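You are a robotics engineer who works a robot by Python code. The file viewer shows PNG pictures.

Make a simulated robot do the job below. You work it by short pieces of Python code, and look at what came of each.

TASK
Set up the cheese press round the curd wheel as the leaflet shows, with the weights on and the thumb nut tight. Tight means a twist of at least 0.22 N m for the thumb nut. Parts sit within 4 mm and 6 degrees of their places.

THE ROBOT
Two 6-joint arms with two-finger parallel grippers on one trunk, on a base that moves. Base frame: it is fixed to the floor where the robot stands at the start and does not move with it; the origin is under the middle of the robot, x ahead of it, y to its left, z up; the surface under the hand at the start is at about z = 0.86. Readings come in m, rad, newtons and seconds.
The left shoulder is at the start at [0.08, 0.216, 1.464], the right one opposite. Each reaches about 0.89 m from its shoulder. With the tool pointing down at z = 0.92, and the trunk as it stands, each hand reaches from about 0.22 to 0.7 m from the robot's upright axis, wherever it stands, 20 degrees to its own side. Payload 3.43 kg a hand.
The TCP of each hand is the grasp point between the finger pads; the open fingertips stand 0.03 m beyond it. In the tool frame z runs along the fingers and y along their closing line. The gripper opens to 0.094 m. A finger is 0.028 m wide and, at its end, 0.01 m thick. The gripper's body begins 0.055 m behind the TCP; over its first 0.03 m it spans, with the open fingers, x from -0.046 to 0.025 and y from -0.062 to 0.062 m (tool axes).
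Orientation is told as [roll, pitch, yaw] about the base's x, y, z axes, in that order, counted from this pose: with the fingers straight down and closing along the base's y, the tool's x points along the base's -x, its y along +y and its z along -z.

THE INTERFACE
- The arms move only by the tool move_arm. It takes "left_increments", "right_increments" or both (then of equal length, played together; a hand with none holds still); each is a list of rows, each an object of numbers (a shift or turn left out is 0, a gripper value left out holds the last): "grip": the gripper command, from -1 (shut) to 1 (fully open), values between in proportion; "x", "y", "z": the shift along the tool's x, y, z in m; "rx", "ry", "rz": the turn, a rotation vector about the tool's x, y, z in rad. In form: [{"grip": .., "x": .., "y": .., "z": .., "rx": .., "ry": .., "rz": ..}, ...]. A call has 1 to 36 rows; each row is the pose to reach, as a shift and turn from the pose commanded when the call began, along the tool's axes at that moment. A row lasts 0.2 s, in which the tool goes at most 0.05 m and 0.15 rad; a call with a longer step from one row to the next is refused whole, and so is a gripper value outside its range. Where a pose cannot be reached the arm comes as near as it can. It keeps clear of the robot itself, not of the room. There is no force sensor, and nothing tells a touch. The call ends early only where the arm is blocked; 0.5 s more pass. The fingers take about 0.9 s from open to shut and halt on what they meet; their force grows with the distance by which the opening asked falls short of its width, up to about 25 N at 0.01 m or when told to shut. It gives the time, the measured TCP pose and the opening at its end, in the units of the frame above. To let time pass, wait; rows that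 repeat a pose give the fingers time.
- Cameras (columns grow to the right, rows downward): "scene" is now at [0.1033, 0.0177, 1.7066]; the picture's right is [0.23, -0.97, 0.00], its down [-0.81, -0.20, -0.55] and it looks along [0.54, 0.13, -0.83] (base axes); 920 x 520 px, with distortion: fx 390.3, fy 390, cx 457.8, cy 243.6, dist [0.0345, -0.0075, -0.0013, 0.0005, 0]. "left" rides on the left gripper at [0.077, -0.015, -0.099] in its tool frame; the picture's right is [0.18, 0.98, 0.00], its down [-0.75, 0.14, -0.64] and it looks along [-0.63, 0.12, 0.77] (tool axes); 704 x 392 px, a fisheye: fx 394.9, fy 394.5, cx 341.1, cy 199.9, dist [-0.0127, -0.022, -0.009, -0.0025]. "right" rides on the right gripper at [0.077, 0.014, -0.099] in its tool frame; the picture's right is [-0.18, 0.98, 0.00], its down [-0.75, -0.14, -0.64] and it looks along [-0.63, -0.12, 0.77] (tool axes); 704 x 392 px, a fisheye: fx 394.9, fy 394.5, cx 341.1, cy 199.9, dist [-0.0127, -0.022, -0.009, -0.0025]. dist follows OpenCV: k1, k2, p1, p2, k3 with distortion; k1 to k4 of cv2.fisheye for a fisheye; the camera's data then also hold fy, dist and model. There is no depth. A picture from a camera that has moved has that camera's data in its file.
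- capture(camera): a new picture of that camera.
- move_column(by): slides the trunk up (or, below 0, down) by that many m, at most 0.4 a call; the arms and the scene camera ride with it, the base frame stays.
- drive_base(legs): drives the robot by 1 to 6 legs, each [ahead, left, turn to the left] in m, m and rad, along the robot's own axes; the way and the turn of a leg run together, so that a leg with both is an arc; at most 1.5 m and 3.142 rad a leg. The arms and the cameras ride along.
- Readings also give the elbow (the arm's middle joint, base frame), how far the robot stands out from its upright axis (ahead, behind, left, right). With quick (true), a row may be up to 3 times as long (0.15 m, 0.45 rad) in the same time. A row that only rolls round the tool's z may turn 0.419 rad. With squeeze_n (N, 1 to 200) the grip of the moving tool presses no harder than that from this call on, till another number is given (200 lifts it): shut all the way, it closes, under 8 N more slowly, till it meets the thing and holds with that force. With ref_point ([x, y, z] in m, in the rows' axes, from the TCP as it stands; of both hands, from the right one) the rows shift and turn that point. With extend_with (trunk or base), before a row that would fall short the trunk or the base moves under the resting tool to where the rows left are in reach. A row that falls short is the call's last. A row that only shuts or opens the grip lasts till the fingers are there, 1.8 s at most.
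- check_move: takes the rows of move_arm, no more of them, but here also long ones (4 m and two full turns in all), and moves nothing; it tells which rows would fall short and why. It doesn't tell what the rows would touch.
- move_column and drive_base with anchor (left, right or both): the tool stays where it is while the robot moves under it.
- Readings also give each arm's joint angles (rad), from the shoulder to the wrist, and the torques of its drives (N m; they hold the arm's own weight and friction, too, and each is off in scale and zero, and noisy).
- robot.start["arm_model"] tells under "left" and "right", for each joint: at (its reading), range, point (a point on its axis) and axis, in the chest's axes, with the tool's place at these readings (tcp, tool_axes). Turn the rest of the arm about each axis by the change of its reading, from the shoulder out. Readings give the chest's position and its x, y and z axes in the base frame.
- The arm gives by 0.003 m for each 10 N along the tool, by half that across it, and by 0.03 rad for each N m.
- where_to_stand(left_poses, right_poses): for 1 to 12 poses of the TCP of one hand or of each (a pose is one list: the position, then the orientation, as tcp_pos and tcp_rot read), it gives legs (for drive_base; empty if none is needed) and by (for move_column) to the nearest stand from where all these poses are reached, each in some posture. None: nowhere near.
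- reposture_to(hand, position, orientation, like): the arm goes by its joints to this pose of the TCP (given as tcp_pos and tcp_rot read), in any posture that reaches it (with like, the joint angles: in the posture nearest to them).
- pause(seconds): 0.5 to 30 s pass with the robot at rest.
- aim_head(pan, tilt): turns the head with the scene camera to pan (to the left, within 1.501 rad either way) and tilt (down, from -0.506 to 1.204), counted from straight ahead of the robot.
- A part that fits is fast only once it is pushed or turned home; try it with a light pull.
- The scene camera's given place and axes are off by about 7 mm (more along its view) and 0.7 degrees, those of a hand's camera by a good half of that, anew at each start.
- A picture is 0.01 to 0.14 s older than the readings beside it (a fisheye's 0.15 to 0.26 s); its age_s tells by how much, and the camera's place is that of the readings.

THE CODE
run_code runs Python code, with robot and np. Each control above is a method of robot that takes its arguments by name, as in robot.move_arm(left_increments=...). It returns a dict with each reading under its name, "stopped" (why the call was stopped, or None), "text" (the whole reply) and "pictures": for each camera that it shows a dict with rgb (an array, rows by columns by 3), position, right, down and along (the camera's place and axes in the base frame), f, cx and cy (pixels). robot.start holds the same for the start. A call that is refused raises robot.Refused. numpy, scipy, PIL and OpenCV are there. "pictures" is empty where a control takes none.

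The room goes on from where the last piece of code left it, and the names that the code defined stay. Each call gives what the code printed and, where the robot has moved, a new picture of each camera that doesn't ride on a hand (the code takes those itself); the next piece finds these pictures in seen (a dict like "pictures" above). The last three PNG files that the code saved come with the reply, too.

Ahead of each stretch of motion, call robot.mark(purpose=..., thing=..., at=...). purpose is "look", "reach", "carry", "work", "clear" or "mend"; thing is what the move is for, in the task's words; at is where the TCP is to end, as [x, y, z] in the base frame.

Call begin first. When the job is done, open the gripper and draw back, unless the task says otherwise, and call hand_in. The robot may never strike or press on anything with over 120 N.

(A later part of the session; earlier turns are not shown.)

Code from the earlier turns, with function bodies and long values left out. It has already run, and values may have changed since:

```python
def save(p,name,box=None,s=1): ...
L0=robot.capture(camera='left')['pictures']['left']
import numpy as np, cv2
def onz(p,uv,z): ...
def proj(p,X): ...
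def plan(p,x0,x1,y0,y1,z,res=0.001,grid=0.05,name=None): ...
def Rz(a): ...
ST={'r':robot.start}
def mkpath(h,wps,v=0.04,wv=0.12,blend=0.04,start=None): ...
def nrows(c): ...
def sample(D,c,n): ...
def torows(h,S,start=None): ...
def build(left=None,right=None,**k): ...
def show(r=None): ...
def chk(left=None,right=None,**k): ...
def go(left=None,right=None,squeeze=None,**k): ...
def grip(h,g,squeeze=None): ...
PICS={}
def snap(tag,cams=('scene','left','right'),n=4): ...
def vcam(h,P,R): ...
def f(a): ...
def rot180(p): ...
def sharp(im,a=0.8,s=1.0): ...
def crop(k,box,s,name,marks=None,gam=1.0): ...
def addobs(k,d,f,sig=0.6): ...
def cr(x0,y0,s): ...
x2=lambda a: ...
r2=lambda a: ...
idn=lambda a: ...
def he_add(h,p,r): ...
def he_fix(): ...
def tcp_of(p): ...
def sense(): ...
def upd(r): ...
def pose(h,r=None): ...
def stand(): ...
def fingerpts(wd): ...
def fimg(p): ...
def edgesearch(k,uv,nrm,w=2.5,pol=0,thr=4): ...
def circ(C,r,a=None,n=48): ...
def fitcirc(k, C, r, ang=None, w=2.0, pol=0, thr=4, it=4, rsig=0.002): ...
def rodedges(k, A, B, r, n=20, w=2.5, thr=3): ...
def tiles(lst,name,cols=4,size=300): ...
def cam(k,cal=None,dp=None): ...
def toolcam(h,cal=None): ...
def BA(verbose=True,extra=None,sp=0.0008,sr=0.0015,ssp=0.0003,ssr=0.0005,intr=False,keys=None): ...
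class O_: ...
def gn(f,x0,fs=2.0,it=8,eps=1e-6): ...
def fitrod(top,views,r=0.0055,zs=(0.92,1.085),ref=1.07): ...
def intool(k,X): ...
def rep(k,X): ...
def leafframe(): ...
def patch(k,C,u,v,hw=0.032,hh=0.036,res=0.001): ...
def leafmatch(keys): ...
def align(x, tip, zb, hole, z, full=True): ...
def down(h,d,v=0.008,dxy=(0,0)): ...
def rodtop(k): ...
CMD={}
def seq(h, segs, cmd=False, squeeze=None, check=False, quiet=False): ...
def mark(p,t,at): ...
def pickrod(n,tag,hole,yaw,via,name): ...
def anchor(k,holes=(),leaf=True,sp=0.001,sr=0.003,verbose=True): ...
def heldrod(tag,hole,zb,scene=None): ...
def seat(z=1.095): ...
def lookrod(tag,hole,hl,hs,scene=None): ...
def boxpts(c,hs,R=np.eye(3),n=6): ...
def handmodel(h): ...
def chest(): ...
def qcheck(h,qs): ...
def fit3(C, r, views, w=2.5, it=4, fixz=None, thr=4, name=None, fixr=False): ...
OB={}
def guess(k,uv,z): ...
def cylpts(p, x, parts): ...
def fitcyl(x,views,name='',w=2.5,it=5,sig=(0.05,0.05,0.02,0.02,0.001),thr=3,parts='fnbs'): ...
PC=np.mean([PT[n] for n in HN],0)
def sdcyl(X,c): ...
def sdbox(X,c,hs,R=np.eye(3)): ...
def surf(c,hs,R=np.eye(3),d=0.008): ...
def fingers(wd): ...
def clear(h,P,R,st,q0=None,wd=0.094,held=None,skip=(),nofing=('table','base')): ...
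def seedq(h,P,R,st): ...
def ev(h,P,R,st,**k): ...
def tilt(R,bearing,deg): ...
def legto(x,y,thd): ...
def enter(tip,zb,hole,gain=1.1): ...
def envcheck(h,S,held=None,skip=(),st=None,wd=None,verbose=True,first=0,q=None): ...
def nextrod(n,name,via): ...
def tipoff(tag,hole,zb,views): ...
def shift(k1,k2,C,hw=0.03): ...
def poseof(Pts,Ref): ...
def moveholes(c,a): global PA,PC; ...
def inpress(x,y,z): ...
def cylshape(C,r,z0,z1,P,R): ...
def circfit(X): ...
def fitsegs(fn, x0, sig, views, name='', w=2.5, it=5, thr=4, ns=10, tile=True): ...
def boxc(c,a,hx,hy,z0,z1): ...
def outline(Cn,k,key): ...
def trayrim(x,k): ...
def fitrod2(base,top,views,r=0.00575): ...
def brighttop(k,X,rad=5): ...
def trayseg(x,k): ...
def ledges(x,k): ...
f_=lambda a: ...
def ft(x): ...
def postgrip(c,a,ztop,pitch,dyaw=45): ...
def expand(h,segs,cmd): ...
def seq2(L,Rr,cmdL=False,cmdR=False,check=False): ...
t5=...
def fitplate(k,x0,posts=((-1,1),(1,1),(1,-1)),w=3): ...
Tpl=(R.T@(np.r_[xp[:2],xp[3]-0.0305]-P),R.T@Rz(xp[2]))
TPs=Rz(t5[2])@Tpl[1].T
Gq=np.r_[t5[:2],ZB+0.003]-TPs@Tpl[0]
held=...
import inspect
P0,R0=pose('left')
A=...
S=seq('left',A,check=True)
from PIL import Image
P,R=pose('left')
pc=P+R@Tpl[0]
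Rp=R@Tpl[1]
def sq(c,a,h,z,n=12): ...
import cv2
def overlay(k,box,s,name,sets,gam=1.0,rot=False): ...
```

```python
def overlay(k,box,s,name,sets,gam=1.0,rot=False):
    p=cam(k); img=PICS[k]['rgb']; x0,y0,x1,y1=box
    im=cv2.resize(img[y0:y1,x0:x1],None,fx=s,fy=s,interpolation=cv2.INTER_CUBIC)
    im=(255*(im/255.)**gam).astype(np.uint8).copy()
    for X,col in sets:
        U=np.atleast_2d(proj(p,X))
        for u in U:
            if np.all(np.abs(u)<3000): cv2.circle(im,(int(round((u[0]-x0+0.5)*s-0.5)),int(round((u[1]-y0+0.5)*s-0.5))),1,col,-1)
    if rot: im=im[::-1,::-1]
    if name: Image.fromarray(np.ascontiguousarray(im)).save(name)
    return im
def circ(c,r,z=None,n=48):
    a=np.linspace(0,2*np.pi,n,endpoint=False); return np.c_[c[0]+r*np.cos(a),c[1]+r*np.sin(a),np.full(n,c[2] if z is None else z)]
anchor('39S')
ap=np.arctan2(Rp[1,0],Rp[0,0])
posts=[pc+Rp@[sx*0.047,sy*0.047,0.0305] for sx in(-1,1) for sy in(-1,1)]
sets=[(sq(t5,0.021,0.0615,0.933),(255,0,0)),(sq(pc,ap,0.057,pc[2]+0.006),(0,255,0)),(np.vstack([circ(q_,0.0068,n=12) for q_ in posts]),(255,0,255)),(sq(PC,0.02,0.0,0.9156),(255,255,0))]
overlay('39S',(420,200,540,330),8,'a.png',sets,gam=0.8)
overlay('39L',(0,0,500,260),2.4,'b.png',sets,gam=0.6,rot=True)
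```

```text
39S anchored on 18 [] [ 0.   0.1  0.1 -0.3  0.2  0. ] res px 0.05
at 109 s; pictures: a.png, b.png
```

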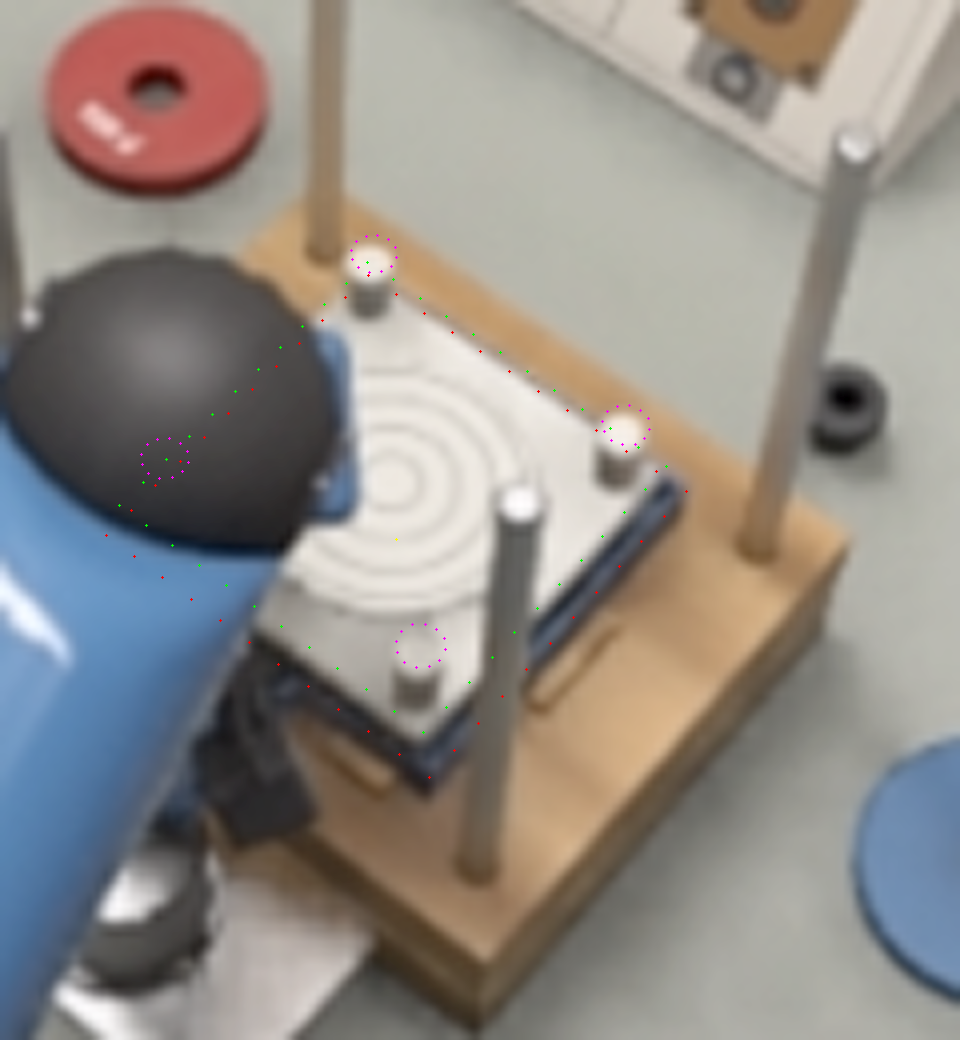

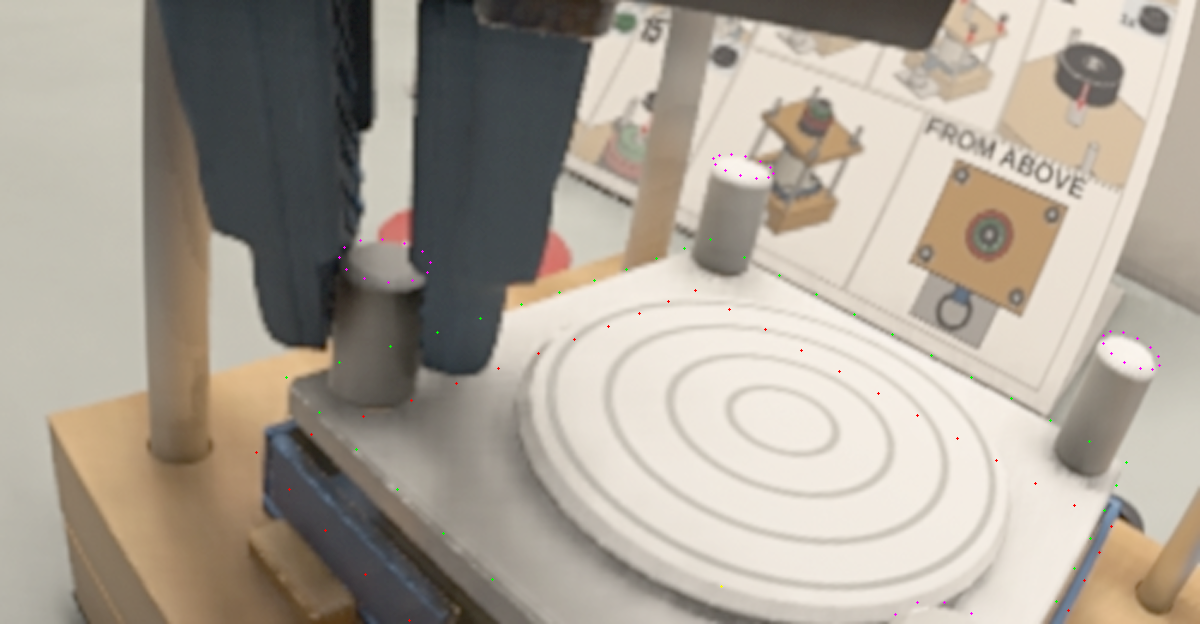

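```python
a=overlay('39L',(300,0,480,130),6,None,[],gam=0.55,rot=True)
b=overlay('39L',(0,0,90,130),6,None,[],gam=0.55,rot=True)
Image.fromarray(np.hstack([a,b])).save('a.png')
overlay('39S',(440,225,515,305),13,'b.png',[],gam=0.6)
anchor('39L')
```

```text
39L anchored on 3 [] [ 0.7 -0.7  0.   2.   2.3  1.3] res px 0.05
at 109 s; pictures: a.png, b.png
```

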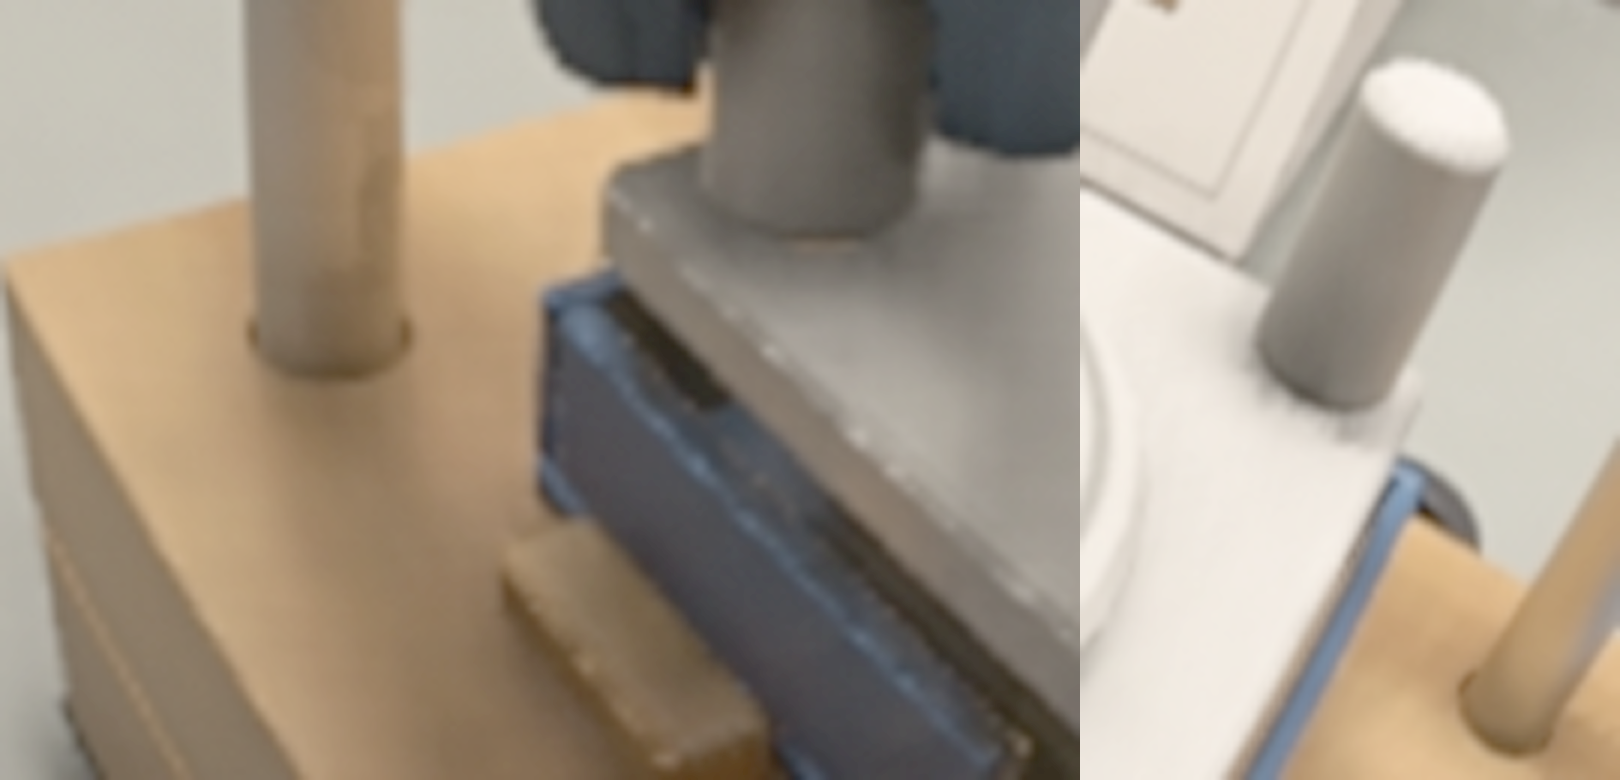

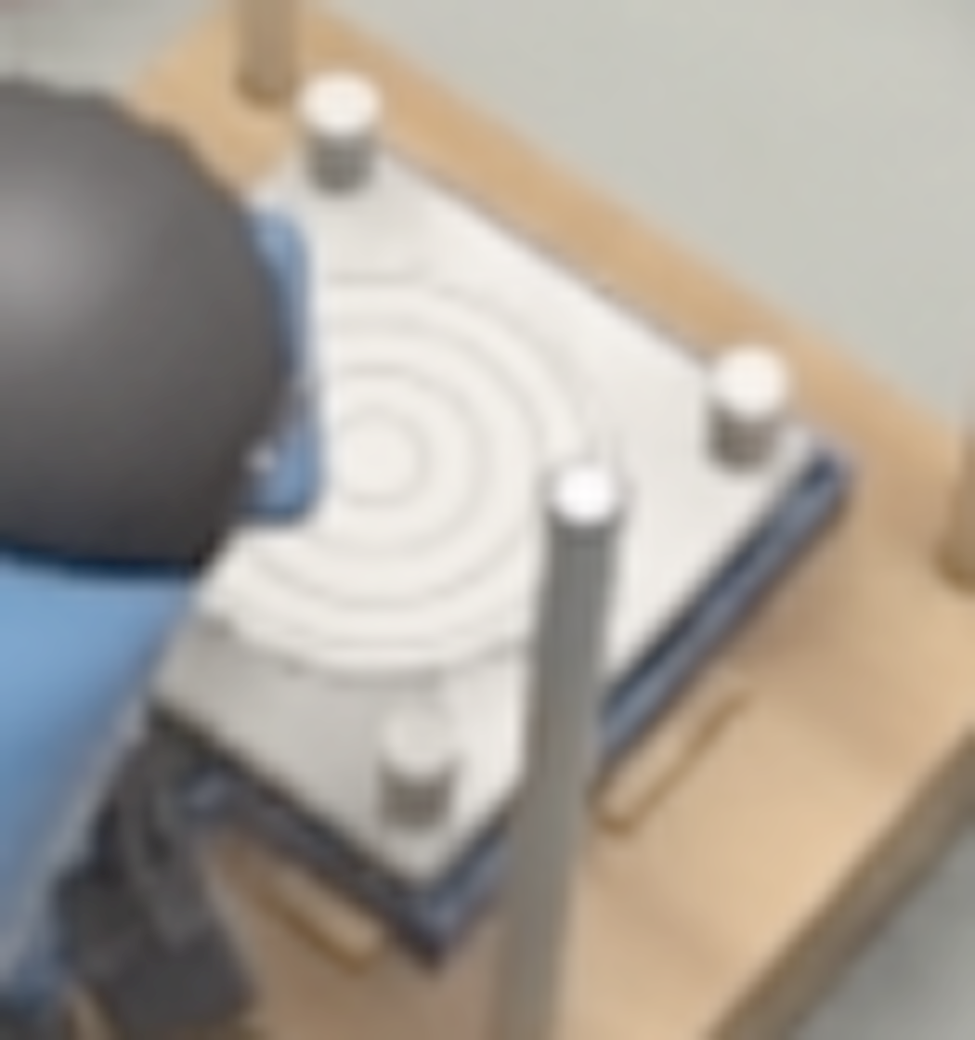

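```python
def rpx(box,s,u,v,off=0):
    x0,y0,x1,y1=box; W=(x1-x0)*s; H=(y1-y0)*s
    return (x0+(W-1-(u-off)+0.5)/s-0.5, y0+(H-1-v+0.5)/s-0.5)
def npx(box,s,u,v,off=0): return (box[0]+(u-off+0.5)/s-0.5, box[1]+(v+0.5)/s-0.5)
bA=(300,0,480,130); bB=(0,0,90,130)
p=cam('39L'); print(p['position'])
for z in (0.933,0.935,0.937):
    a=onz(p,rpx(bA,6,543,293),z); b=onz(p,rpx(bB,6,1418,465,1080),z)
    print('tray top',z,a,b,(a+b)/2,np.linalg.norm(a-b)/2**.5)
for z in (0.9156,0.917,0.919):
    print('tray bottom',z,onz(p,rpx(bA,6,540,490),z))
for z in (0.9506,0.9526):
    a=onz(p,rpx(bA,6,605,185),z); b=onz(p,rpx(bB,6,1420,385,1080),z)
    print('plate top',z,a,b,(a+b)/2,np.linalg.norm(a-b)/2**.5)
print('plate bottom',onz(p,rpx(bA,6,608,262),0.9446))
for z in (0.9156,0.918):
    print('rod NL foot',onz(p,rpx(bA,6,330,335),z),'FR',onz(p,rpx(bB,6,1505,715,1080),z), 'base NL corner',onz(p,rpx(bA,6,5,262),z))
ps=cam('39S'); bS=(440,225,515,305)
for z in (0.933,0.936):
    print('S tray NR',onz(ps,npx(bS,13,432,925),z),'FR',onz(ps,npx(bS,13,850,462),z))
print('S tray NR bottom',onz(ps,npx(bS,13,432,970),0.917))
for n,uv in dict(FL=(340,105),FR=(750,378),NR=(418,738)).items(): print(n,onz(ps,npx(bS,13,*uv),0.9751))
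print('disc centre',onz(ps,npx(bS,13,378,462),0.9566))
print(fitplate('39L',(0.5973,0.3935,0.0175,0.9751)))
```

```text
[0.4743 0.3406 1.0393]
tray top 0.933 [0.539  0.4575 0.933 ] [0.6709 0.3349 0.933 ] [0.605  0.3962 0.933 ] 0.12737123554167207
tray top 0.935 [0.5378 0.4553 0.935 ] [0.6672 0.335  0.935 ] [0.6025 0.3951 0.935 ] 0.12497417841496408
tray top 0.937 [0.5366 0.4531 0.937 ] [0.6635 0.3351 0.937 ] [0.6    0.3941 0.937 ] 0.1225771212882561
tray bottom 0.9156 [0.538  0.4554 0.9156]
tray bottom 0.917 [0.5373 0.4541 0.917 ]
tray bottom 0.919 [0.5362 0.4522 0.919 ]
plate top 0.9506 [0.537  0.4463 0.9506] [0.6494 0.339  0.9506] [0.5932 0.3926 0.9506] 0.10983579995045017
plate top 0.9526 [0.5356 0.4439 0.9526] [0.6454 0.339  0.9526] [0.5905 0.3915 0.9526] 0.10735847787714621
plate bottom [0.5373 0.4458 0.9446]
rod NL foot [0.5313 0.4788 0.9156] FR [0.6718 0.3105 0.9156] base NL corner [0.5096 0.498  0.9156]
rod NL foot [0.5302 0.4761 0.918 ] FR [0.668  0.3111 0.918 ] base NL corner [0.5089 0.4949 0.918 ]
S tray NR [0.5401 0.3327 0.933 ] FR [0.6633 0.3351 0.933 ]
S tray NR [0.5389 0.3318 0.936 ] FR [0.6617 0.3342 0.936 ]
S tray NR bottom [0.5397 0.3316 0.917 ]
FL [0.6394 0.4396 0.9751]
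FR [0.6423 0.3468 0.9751]
NR [0.5486 0.3448 0.9751]
disc centre [0.5946 0.3919 0.9566]
Traceback (most recent call last):
  File "code103", line 24, in <module>
    print(fitplate('39L',(0.5973,0.3935,0.0175,0.9751)))
          ~~~~~~~~^^^^^^^^^^^^^^^^^^^^^^^^^^^^^^^^^^^^^
  File "code92", line 10, in fitplate
    A,B=pts(x); uv=proj(p,A); tg=proj(p,B)-uv; n=np.c_[tg[:,1],-tg[:,0]]; n/=np.linalg.norm(n,axis=1,keepdims=True)
        ~~~^^^
  File "code92", line 7, in pts
    c=y[:2]+Rz(y[2])[:2,:2]@[sx*0.047,sy*0.047]; a,b=cylpts(p,np.r_[c,y[3]-0.0006,0.0068,y[3]-0.0215],'fsb'); A.append(a); B.append(b)
                                                     ~~~~~~^^^^^^^^^^^^^^^^^^^^^^^^^^^^^^^^^^^^^^^^^^^^^^^^^
  File "code101", line 13, in circ
    a=np.linspace(0,2*np.pi,n,endpoint=False); return np.c_[c[0]+r*np.cos(a),c[1]+r*np.sin(a),np.full(n,c[2] if z is None else z)]
                                                                                              ~~~~~~~^^^^^^^^^^^^^^^^^^^^^^^^^^^^
ValueError: could not broadcast input array from shape (24,) into shape (48,)
at 109 s; pictures: none, as the robot has not moved
```

```python
import glob,re
ring=circ
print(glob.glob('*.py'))
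for f in glob.glob('*.py'):
    t=open(f).read()
    for m in re.finditer(r'def (circ|sq|overlay|rpx|npx|cylpts)\(',t): print(f,t[m.start():m.start()+400],'\n')
import dis
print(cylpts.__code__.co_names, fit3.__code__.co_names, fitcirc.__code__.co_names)
for n,f in list(globals().items()):
    if callable(f) and hasattr(f,'__code__'):
        def names(c):
            s=set(c.co_names)
            for k in c.co_consts:
                if hasattr(k,'co_names'): s|=names(k)
            return s
        u=names(f.__code__)&{'circ','sq','posts','sets','ap','pc','Rp','ps','bA','bB','bS','p','a','b','P','R','S','A','P0','R0'}
        if u: print(n,u)
```

```text
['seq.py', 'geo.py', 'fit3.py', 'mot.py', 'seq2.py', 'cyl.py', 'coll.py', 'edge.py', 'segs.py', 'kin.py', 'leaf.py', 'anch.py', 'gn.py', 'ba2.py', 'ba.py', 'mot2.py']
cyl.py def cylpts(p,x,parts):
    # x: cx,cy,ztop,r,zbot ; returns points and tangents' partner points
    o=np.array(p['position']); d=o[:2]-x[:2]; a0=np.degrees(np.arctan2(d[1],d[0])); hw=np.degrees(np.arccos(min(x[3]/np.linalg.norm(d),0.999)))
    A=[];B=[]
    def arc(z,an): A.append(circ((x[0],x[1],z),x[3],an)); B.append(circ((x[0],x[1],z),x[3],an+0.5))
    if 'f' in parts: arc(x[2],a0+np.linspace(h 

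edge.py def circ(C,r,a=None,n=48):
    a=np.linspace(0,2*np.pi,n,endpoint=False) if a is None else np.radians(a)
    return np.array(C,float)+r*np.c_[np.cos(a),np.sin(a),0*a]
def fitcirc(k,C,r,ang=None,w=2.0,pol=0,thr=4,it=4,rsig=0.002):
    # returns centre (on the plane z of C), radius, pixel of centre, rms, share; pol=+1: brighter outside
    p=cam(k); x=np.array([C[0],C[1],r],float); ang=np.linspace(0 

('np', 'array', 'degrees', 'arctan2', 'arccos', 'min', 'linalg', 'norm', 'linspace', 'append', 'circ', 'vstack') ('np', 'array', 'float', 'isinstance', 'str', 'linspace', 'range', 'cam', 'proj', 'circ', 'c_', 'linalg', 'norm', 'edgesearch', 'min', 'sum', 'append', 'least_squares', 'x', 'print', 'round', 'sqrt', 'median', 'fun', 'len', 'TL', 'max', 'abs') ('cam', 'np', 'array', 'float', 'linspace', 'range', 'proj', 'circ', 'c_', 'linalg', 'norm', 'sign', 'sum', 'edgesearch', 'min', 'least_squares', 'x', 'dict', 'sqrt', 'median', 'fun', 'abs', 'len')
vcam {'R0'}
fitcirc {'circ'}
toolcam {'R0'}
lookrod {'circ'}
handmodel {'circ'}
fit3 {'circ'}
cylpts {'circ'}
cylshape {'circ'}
at 109 s; pictures: none, as the robot has not moved
```

```python
def circ(C,r,a=None,n=48):
    a=np.linspace(0,2*np.pi,n,endpoint=False) if a is None else np.radians(a)
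    return np.array(C,float)+r*np.c_[np.cos(a),np.sin(a),0*a]
for f in glob.glob('*.py'):
    t=open(f).read()
    for m in re.finditer(r'R0|toolcam|vcam',t): print(f,repr(t[max(0,m.start()-60):m.start()+80]))
for n,f in list(globals().items()):
    if callable(f) and hasattr(f,'__code__'):
        u=names(f.__code__)&{'vcam','toolcam'}
        if u: print(n,u)
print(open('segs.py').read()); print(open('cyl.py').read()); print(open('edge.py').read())
```

```text
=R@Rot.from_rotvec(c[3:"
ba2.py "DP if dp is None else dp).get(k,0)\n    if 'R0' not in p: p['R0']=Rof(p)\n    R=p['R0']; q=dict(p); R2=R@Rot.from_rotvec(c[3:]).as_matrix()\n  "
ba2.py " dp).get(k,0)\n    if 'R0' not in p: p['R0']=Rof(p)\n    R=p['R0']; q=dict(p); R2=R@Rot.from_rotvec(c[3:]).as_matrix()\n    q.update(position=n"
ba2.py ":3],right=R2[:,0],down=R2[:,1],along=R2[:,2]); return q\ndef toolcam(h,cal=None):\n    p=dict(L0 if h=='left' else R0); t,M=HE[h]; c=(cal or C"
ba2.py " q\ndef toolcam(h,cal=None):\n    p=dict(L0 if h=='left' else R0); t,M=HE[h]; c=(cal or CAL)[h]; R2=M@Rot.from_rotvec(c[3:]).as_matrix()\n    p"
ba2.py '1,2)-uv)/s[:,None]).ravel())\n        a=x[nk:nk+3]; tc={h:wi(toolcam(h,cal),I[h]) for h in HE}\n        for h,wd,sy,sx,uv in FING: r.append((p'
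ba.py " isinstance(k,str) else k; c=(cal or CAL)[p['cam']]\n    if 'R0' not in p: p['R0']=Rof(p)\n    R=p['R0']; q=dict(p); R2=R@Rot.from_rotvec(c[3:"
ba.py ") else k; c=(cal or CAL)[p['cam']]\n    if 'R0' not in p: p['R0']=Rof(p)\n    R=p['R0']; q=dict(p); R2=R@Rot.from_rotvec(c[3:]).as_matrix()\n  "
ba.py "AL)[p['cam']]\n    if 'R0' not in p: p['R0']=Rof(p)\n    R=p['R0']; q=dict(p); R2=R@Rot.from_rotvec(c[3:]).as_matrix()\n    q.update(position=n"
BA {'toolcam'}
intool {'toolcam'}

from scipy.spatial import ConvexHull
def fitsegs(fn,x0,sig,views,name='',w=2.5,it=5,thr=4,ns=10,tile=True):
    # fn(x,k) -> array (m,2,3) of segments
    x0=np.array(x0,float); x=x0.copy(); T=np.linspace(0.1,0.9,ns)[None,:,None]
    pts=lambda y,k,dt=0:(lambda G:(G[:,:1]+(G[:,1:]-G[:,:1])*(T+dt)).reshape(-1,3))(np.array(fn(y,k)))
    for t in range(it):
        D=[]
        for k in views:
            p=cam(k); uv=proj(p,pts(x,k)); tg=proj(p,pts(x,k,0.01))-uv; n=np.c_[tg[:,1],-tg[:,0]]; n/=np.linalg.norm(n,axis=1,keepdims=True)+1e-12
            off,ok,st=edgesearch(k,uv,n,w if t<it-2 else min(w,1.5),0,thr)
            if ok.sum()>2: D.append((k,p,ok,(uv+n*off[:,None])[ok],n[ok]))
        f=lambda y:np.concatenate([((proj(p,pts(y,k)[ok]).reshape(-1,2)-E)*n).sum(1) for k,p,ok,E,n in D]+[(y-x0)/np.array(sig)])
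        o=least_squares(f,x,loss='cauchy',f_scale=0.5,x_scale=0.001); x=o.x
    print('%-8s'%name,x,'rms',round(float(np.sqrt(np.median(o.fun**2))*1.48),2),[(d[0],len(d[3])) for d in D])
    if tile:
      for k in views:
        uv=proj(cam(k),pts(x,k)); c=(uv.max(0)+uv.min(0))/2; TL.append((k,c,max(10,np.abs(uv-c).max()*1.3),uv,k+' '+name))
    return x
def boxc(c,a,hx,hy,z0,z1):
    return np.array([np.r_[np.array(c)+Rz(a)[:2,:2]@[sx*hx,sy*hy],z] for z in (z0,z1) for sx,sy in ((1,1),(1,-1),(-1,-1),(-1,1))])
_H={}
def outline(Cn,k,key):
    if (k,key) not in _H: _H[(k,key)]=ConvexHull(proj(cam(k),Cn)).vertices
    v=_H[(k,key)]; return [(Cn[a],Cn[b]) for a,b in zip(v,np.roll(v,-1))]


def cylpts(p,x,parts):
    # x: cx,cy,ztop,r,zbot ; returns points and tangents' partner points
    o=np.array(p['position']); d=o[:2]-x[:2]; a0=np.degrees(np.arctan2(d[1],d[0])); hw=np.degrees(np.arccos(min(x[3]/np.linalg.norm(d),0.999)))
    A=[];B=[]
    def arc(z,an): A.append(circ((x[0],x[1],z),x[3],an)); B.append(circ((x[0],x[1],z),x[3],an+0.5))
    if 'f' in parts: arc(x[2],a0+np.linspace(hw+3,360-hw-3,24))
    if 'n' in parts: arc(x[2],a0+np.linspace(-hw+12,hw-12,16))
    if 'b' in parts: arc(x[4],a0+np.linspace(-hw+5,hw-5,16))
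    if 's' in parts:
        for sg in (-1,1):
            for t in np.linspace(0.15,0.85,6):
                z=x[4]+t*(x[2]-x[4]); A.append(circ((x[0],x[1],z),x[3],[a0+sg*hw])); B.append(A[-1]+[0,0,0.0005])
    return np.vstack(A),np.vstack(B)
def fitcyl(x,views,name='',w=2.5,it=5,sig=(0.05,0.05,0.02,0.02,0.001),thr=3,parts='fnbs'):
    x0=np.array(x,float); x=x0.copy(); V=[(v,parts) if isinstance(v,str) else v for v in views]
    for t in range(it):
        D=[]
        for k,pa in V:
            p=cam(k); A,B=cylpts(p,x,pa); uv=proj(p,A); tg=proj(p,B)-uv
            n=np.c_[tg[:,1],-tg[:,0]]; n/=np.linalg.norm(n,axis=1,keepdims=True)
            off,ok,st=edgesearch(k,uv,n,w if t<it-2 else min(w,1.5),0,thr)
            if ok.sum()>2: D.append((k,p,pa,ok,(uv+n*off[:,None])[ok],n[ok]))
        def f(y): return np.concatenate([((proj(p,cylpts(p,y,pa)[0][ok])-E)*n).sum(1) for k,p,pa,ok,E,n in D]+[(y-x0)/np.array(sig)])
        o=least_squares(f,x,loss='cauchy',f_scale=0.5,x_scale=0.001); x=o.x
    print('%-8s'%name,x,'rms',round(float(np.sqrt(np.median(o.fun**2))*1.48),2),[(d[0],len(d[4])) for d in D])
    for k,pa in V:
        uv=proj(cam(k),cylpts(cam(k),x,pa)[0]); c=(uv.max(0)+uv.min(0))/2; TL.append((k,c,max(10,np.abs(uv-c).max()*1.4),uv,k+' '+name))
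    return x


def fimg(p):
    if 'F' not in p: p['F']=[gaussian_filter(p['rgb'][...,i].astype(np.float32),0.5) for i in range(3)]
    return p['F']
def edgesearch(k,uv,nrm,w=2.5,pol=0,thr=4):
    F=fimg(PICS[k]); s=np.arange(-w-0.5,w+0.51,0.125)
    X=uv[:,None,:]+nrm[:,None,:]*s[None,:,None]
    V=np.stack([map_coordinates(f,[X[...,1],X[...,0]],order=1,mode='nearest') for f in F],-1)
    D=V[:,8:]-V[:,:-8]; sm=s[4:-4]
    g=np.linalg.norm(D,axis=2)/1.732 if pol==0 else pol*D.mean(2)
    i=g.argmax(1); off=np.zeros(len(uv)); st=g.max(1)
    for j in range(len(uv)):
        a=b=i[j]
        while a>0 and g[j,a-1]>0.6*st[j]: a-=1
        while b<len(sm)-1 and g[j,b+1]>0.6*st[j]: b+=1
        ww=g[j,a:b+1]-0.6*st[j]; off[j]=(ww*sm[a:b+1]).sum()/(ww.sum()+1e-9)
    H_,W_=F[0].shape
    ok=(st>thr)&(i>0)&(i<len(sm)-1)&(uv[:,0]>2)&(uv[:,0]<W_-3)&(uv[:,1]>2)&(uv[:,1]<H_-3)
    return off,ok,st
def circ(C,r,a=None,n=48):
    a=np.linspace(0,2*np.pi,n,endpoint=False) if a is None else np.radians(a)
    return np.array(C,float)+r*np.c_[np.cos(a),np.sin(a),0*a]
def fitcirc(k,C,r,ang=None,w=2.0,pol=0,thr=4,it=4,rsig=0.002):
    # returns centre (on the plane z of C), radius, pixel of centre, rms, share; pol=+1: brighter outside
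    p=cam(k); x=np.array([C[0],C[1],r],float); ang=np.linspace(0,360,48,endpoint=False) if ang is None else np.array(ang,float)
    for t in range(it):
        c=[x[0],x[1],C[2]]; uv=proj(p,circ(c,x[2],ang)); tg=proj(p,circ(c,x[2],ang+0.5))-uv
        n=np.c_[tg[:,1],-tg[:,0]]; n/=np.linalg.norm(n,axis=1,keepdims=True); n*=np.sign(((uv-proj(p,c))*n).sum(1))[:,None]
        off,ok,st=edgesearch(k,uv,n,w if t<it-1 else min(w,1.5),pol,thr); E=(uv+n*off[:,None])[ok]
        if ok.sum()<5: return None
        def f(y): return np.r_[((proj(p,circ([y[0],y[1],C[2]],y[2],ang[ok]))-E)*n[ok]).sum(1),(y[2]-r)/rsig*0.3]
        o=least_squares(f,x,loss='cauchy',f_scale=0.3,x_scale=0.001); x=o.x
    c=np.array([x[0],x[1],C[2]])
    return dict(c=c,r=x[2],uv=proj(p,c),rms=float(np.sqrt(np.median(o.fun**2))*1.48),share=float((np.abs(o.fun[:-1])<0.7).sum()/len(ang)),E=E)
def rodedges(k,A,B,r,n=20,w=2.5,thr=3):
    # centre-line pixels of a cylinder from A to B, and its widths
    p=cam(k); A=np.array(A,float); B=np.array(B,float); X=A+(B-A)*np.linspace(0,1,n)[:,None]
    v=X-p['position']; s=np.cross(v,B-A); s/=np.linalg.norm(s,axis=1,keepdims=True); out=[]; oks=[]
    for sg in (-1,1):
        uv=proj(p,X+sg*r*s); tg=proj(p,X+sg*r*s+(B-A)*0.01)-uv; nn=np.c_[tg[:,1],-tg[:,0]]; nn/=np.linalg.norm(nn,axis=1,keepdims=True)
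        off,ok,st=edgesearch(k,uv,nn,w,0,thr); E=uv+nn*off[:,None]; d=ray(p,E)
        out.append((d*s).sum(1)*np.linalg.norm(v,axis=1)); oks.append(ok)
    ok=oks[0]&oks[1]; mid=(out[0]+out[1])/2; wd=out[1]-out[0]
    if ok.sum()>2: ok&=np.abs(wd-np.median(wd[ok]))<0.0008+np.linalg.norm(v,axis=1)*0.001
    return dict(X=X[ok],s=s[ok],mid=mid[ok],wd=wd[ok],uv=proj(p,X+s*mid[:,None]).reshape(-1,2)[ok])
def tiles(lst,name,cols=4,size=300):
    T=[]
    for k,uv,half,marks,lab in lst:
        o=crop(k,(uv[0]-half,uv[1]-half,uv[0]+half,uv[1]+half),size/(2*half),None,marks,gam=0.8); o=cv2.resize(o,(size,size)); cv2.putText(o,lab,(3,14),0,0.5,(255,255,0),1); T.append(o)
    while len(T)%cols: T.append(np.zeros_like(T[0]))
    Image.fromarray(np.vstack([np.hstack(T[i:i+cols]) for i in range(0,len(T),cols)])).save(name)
at 109 s; pictures: none, as the robot has not moved
```

```python
print([k for k in PICS if PICS[k] is L0], list(PICS)[:6])
k0=[k for k in PICS if PICS[k] is L0]
R0=PICS[k0[0][:-1]+'R'] if k0 else robot.start['pictures']['right']
print(R0['cam'] if 'cam' in R0 else '', R0['f'])
TL=[]
print(fitplate('39L',(0.5973,0.3935,0.0175,0.9751)))
print(fitplate('39S',(0.5955,0.393,0.0175,0.9751)))
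print(fitplate('38L',(*(lambda P,R:(P+R@Tpl[0])[:2])(*tcp_of(PICS['38L'])),0.07,0.92)) if False else '')
tiles(TL,'a.png',2,600)
```

```text
85, 141.296 ],
       [325.2607, 104.087 ],
       [324.4181, 110.4734],
       [323.5621, 117.0035],
       [322.6929, 123.6781],
       [321.8108, 130.4978],
       [320.9162, 137.4629],
       [177.8991, 186.0002],
       [177.9648, 186.6025],
       [178.2543, 187.2422],
       [178.7599, 187.9074],
       [179.4703, 188.5859],
       [180.3711, 189.266 ],
       [181.4451, 189.9357],
       [182.6726, 190.5837],
       [184.0319, 191.1993],
       [185.4993, 191.7722],
       [187.05  , 192.2933],
       [188.6577, 192.7539],
       [190.2957, 193.1467],
       [191.9368, 193.4652],
       [193.5536, 193.7042],
       [195.1189, 193.8594],
       [196.6062, 193.928 ],
       [197.9899, 193.9084],
       [199.2456, 193.8004],
       [200.3507, 193.6051],
       [201.2844, 193.3251],
       [202.0287, 192.9643],
       [202.5681, 192.5283],
       [202.8904, 192.0237],
       [211.3767, 155.214 ],
       [211.1816, 154.1468],
       [210.5342, 153.0167],
       [209.4523, 151.866 ],
       [207.9725, 150.7398],
       [206.1488, 149.6831],
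       [204.051 , 148.7392],
       [201.762 , 147.9475],
       [199.3739, 147.3409],
       [196.9835, 146.9445],
       [194.6872, 146.774 ],
       [192.5765, 146.8348],
       [190.7336, 147.1225],
       [189.2274, 147.6228],
       [188.1117, 148.3132],
       [187.4231, 149.1641],
       [210.0507, 160.9059],
       [208.8721, 165.8567],
       [207.6965, 170.8638],
       [206.5245, 175.9262],
       [205.3568, 181.0431],
       [204.1942, 186.2136],
       [185.8431, 154.8353],
       [184.5264, 159.7894],
       [183.2142, 164.8009],
       [181.9072, 169.869 ],
       [180.6063, 174.9928],
       [179.3124, 180.1714],
       [ 17.5215, 105.331 ],
       [ 17.3843, 106.1472],
       [ 17.4587, 107.0482],
       [ 17.7411, 108.0166],
       [ 18.2248, 109.0345],
       [ 18.8997, 110.0838],
       [ 19.7534, 111.146 ],
       [ 20.7704, 112.2032],
       [ 21.9331, 113.2377],
       [ 23.2219, 114.2327],
       [ 24.6152, 115.1719],
       [ 26.0896, 116.0402],
       [ 27.6208, 116.8236],
       [ 29.1833, 117.5093],
       [ 30.7507, 118.086 ],
       [ 32.2964, 118.5438],
       [ 33.7937, 118.8747],
       [ 35.2164, 119.0721],
       [ 36.5388, 119.1317],
       [ 37.7365, 119.0511],
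       [ 38.7865, 118.8299],
       [ 39.6682, 118.4702],
       [ 40.3632, 117.9763],
       [ 40.8562, 117.3552],
       [ 59.3487,  76.5945],
       [ 59.5356,  75.1899],
       [ 59.2857,  73.6236],
       [ 58.603 ,  71.9529],
       [ 57.5091,  70.2419],
       [ 56.044 ,  68.5586],
       [ 54.2641,  66.9718],
       [ 52.2403,  65.5476],
       [ 50.0541,  64.3457],
       [ 47.7942,  63.4158],
       [ 45.5509,  62.7953],
       [ 43.4127,  62.507 ],
       [ 41.4612,  62.5586],
       [ 39.7685,  62.9428],
       [ 38.394 ,  63.6386],
       [ 37.3836,  64.6133],
       [ 56.3634,  82.8513],
       [ 53.7959,  88.2556],
       [ 51.2389,  93.7529],
       [ 48.6949,  99.3427],
       [ 46.1665, 105.0245],
       [ 43.6563, 110.7975],
       [ 34.0925,  70.8101],
       [ 31.3388,  76.2059],
       [ 28.5979,  81.6979],
       [ 25.8727,  87.2858],
       [ 23.166 ,  92.9691],
       [ 20.4809,  98.7471]]))
39S [0.5986 0.3957 0.0218 0.9668] 0.15 101
(array([0.5986, 0.3957, 0.0218, 0.9668]), array([[442.8911, 257.7464],
       [442.8271, 257.4173],
       [442.7123, 257.0994],
       [442.5488, 256.7985],
       [442.3396, 256.5198],
       [442.0884, 256.2682],
       [441.7998, 256.048 ],
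       [441.4787, 255.8632],
       [441.1309, 255.7168],
       [440.7626, 255.6115],
       [440.38  , 255.549 ],
       [439.9901, 255.5306],
       [439.5995, 255.5564],
       [439.2152, 255.626 ],
       [438.8439, 255.7383],
       [438.4921, 255.8912],
       [438.1659, 256.0822],
       [437.8713, 256.3079],
       [437.6133, 256.5643],
       [437.3965, 256.8471],
       [437.2249, 257.1512],
       [437.1016, 257.4714],
       [437.0287, 257.8019],
       [437.0078, 258.1369],
       [437.3977, 263.1027],
       [437.5386, 263.5717],
       [437.7839, 264.0063],
       [438.1244, 264.3898],
       [438.5471, 264.7073],
       [439.0359, 264.9464],
       [439.5718, 265.0978],
       [440.1342, 265.1555],
       [440.7013, 265.1174],
       [441.2512, 264.9848],
       [441.7626, 264.763 ],
       [442.2157, 264.4607],
       [442.5933, 264.0896],
       [442.8809, 263.6642],
       [443.0677, 263.2008],
       [443.1466, 262.7175],
       [437.3175, 262.2058],
       [437.2681, 261.5661],
       [437.2186, 260.923 ],
       [437.1687, 260.2764],
       [437.1186, 259.6263],
       [437.0682, 258.9727],
       [443.1101, 261.8183],
       [443.0763, 261.178 ],
       [443.0424, 260.5343],
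       [443.0082, 259.8872],
       [442.9738, 259.2365],
       [442.9393, 258.5824],
       [468.539 , 232.5327],
       [468.5091, 232.2263],
       [468.4298, 231.9255],
       [468.3026, 231.6354],
       [468.1299, 231.3614],
       [467.9147, 231.108 ],
       [467.661 , 230.8798],
       [467.3731, 230.6808],
       [467.0562, 230.5144],
       [466.7158, 230.3834],
       [466.358 , 230.2902],
       [465.9889, 230.2364],
       [465.6151, 230.2228],
       [465.2431, 230.2498],
       [464.8793, 230.3169],
       [464.5302, 230.4228],
       [464.2019, 230.5659],
       [463.9001, 230.7435],
       [463.6302, 230.9527],
       [463.3969, 231.1897],
       [463.2044, 231.4504],
       [463.0562, 231.7304],
       [462.9548, 232.0246],
       [462.9022, 232.3279],
       [462.7699, 237.5434],
       [462.8582, 237.9863],
       [463.0495, 238.4079],
       [463.3366, 238.792 ],
       [463.7085, 239.1237],
       [464.1511, 239.39  ],
       [464.6472, 239.5806],
       [465.1778, 239.688 ],
       [465.7222, 239.708 ],
       [466.2594, 239.6398],
       [466.7685, 239.4861],
       [467.2298, 239.2529],
       [467.6255, 238.9493],
       [467.9404, 238.5872],
       [468.1626, 238.1806],
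       [468.2836, 237.7453],
       [462.7839, 236.6211],
       [462.802 , 235.9428],
       [462.8202, 235.2611],
       [462.8384, 234.5758],
       [462.8568, 233.8869],
       [462.8752, 233.1945],
       [468.3381, 236.8242],
       [468.3705, 236.1463],
       [468.403 , 235.4648],
       [468.4357, 234.7798],
       [468.4685, 234.0913],
       [468.5015, 233.3992],
       [499.97  , 254.185 ],
       [499.9816, 253.8559],
       [499.9413, 253.526 ],
       [499.8499, 253.2012],
       [499.709 , 252.8872],
       [499.5212, 252.5895],
       [499.2899, 252.3135],
       [499.0193, 252.0638],
       [498.7141, 251.8449],
       [498.3797, 251.6606],
       [498.0221, 251.514 ],
       [497.6474, 251.4077],
       [497.2624, 251.3436],
       [496.8737, 251.3227],
       [496.4881, 251.3454],
       [496.1124, 251.4114],
       [495.7532, 251.5195],
       [495.4167, 251.6677],
       [495.109 , 251.8536],
       [494.8354, 252.0739],
       [494.6007, 252.3248],
       [494.4092, 252.6019],
       [494.2643, 252.9003],
       [494.1686, 253.2149],
       [493.3994, 258.2265],
       [493.4304, 258.7063],
       [493.5703, 259.1775],
       [493.814 , 259.622 ],
       [494.1524, 260.0225],
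       [494.5726, 260.3636],
       [495.0585, 260.632 ],
       [495.5914, 260.8171],
       [496.1507, 260.9118],
       [496.7148, 260.9124],
       [497.2617, 260.8187],
       [497.7704, 260.6346],
       [498.2212, 260.3671],
       [498.5968, 260.0268],
       [498.8827, 259.6268],
       [499.0682, 259.1827],
       [493.5279, 257.3251],
       [493.6281, 256.6779],
       [493.7289, 256.0272],
       [493.8302, 255.373 ],
       [493.9321, 254.7153],
       [494.0345, 254.0541],
       [499.2397, 258.2871],
       [499.3553, 257.6414],
       [499.4715, 256.9922],
       [499.5883, 256.3395],
       [499.7058, 255.6833],
       [499.8239, 255.0236]]))

Traceback (most recent call last):
  File "code107", line 9, in <module>
    tiles(TL,'a.png',2,600)
    ~~~~~^^^^^^^^^^^^^^^^^^
ValueError: need at least one array to concatenate
at 109 s; pictures: none, as the robot has not moved
```

```python
np.set_printoptions(threshold=60)
xp=fitplate('39L',(0.5973,0.3935,0.0175,0.9751))[0]
print(R0 is robot.start['pictures']['right'], toolcam('right')['f'])
# tray: rim edges by hand-picked lines
p=cam('39L')
def edgepts(k,A,B,n=12,w=3,thr=3):
    A=np.array(A);B=np.array(B); uv=A+(B-A)*np.linspace(0.05,0.95,n)[:,None]; t=(B-A)/np.linalg.norm(B-A); nn=np.tile([t[1],-t[0]],(n,1))
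    off,ok,st=edgesearch(k,uv,nn,w,0,thr); return (uv+nn*off[:,None])[ok]
E={}
E['tray right outer top']=edgepts('39L',rpx(bB,6,1415,505,1080),rpx(bB,6,1290,775,1080),w=1.5)
E['plate right top']=edgepts('39L',rpx(bB,6,1385,470,1080),rpx(bB,6,1232,770,1080),w=1.2)
E['plate far top']=edgepts('39L',rpx(bB,6,1090,192,1080),rpx(bB,6,1265,290,1080),w=1.5)
E['plate near bottom']=edgepts('39L',rpx(bA,6,630,290),rpx(bA,6,1070,715),w=1.5)
E['tray near top (bright line)']=np.array([rpx(bA,6,u,v) for u,v in((580,325),(700,462),(860,635),(995,760))])
E['tray near bottom']=np.array([rpx(bA,6,u,v) for u,v in((540,490),(560,515))])
for n,e in E.items():
    for z in ((0.935,0.937) if 'tray' in n and 'top' in n else (0.917,0.919) if 'tray' in n else (xp[3]-0.0305,) if 'bottom' in n else (xp[3]-0.0225,)):
        X=onz(p,e,z); c=np.array([0.6,0.394]); Y=(X[:,:2]-c)@Rz(0.021)[:2,:2]
        print(n,round(z,4),np.round(Y[[0,len(Y)//2,-1]]*1000,1).tolist())
print('plate centre rel',np.round((xp[:2]-c)@Rz(0.021)[:2,:2]*1000,1))
```

```text
39L [0.5965 0.3938 0.0245 0.9734] 0.38 106
False 394.9
tray right outer top 0.935 [[57.4, -61.9], [35.7, -61.9], [20.3, -62.2]]
tray right outer top 0.937 [[53.8, -61.7], [32.6, -61.7], [17.5, -62.0]]
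plate right top 0.9509 [[31.1, -56.7], [10.2, -56.6], [-4.4, -56.8]]
plate far top 0.9509 [[49.0, -22.0], [49.0, -30.9], [49.4, -38.3]]
plate near bottom 0.9429 [[-60.5, 49.2], [-60.3, 26.2], [-60.2, 9.7]]
tray near top (bright line) 0.935 [[-60.4, 58.3], [-60.9, 24.6], [-60.3, 12.2]]
tray near top (bright line) 0.937 [[-61.7, 56.2], [-62.2, 23.1], [-61.6, 11.0]]
tray near bottom 0.917 [[-61.5, 61.4], [-61.5, 58.3], [-61.5, 58.3]]
tray near bottom 0.919 [[-62.5, 59.5], [-62.6, 56.6], [-62.6, 56.6]]
plate centre rel [-3.6 -0.2]
at 109 s; pictures: none, as the robot has not moved
```

```python
Pc,Rc_=CMD['left']
print(ST['r']['left_joint torques'])
seq('left',[('p',[(Pc+[0.003,0.0003,-0.001],Rc_)]),('p',[(Pc+[0.003,0.0003,-0.0235],Rc_)],dict(v=0.008)),('w',1)],cmd=True)
snap('40',('scene','left'))
anchor('40L'); anchor('40S')
xp=fitplate('40L',(0.5995,0.394,0.0245,0.951))[0]
a=overlay('40L',(0,0,500,260),2.4,'a.png',[],gam=0.6,rot=True)
overlay('40S',(430,215,525,315),9,'b.png',[],gam=0.7);
```

```text
[0.76, 11.29, 0.23, 8.16, -0.18, 0.72, -0.01]
left 7 rows t 110.8 at [0.547  0.4344 0.9693] err mm [-3.  -0.5  3. ] rot mrad [-3.  -3.7 -1.6] w 0.013 tq [-0.49, 8.13, 0.33, 6.02, 0.01, 0.1, 0.09] chest z 1.5034
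40L anchored on 4 [] [ 0.2 -0.1  0.7  3.   2.  -0.7] res px 0.19
40S anchored on 18 [] [ 0.   0.1  0.1 -0.3  0.2  0. ] res px 0.05
40L [0.5986 0.3925 0.0315 0.9522] 0.32 101
at 111 s; pictures: scene, a.png, b.png
```

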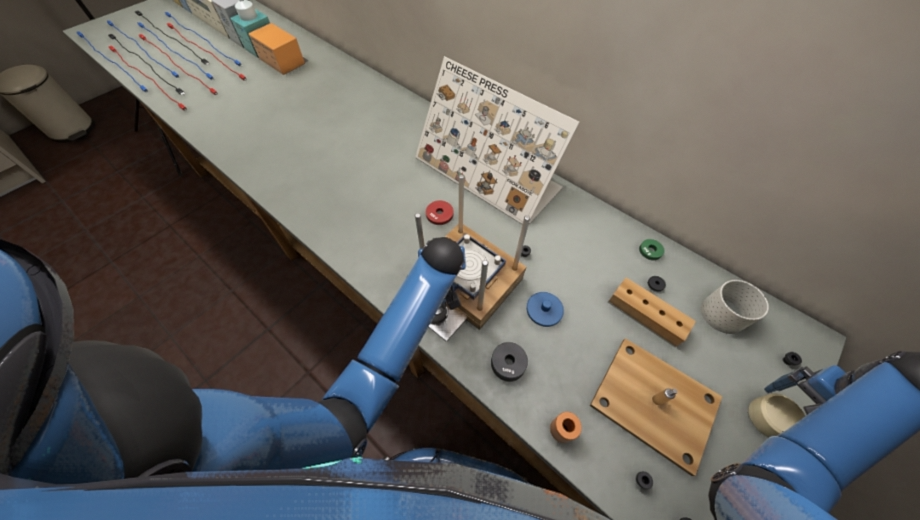

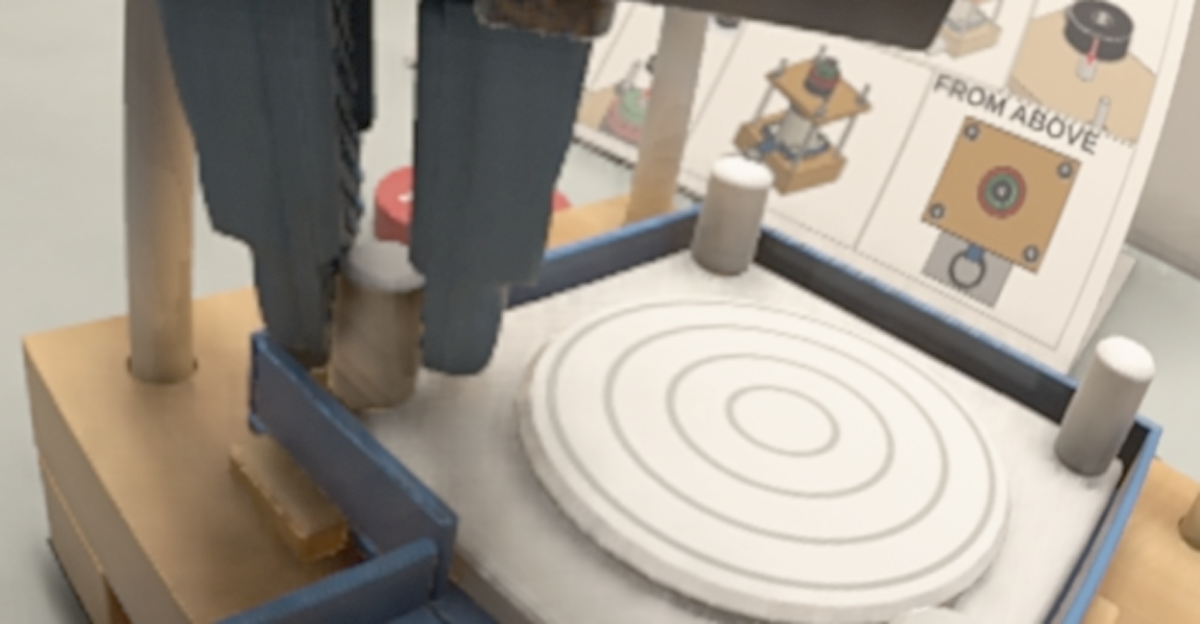

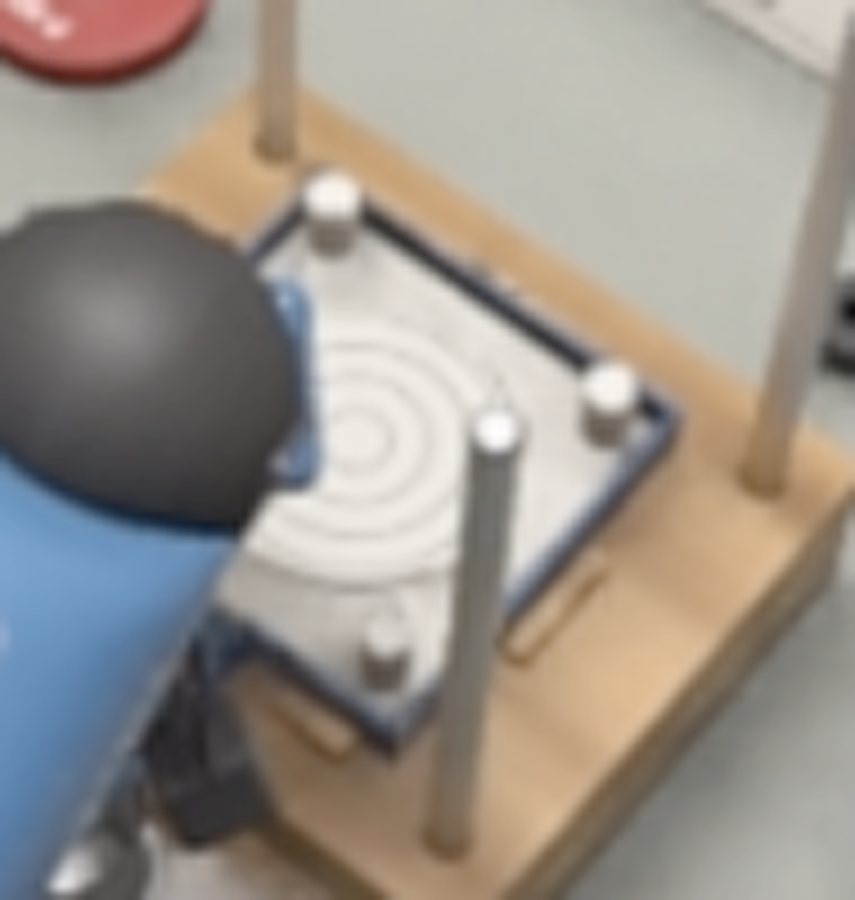

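```python
snap('40',('right',))
Image.fromarray(rot180(PICS['40R'])['rgb'] if isinstance(rot180(PICS['40R']),dict) else rot180(PICS['40R'])).save('a.png')
print(OB['curd'])
TL=[]
x=fitcyl((0.756,-0.276,0.907,0.040,0.859),['40R'],'curd',w=4,parts='fnbs')
x=fitcyl((0.756,-0.276,0.907,0.040,0.859),['40R','36R'],'curd',w=4,parts='fnbs')
tiles(TL[:1],'b.png',1,900)
```

```text
[ 0.7535 -0.2735  0.909   0.039   0.859 ]
curd     [ 0.7571 -0.2778  0.9002  0.0407  0.859 ] rms 0.3 [('40R', 62)]
curd     [ 0.7572 -0.2776  0.8999  0.0408  0.859 ] rms 0.52 [('40R', 61), ('36R', 53)]
at 111 s; pictures: a.png, b.png
```

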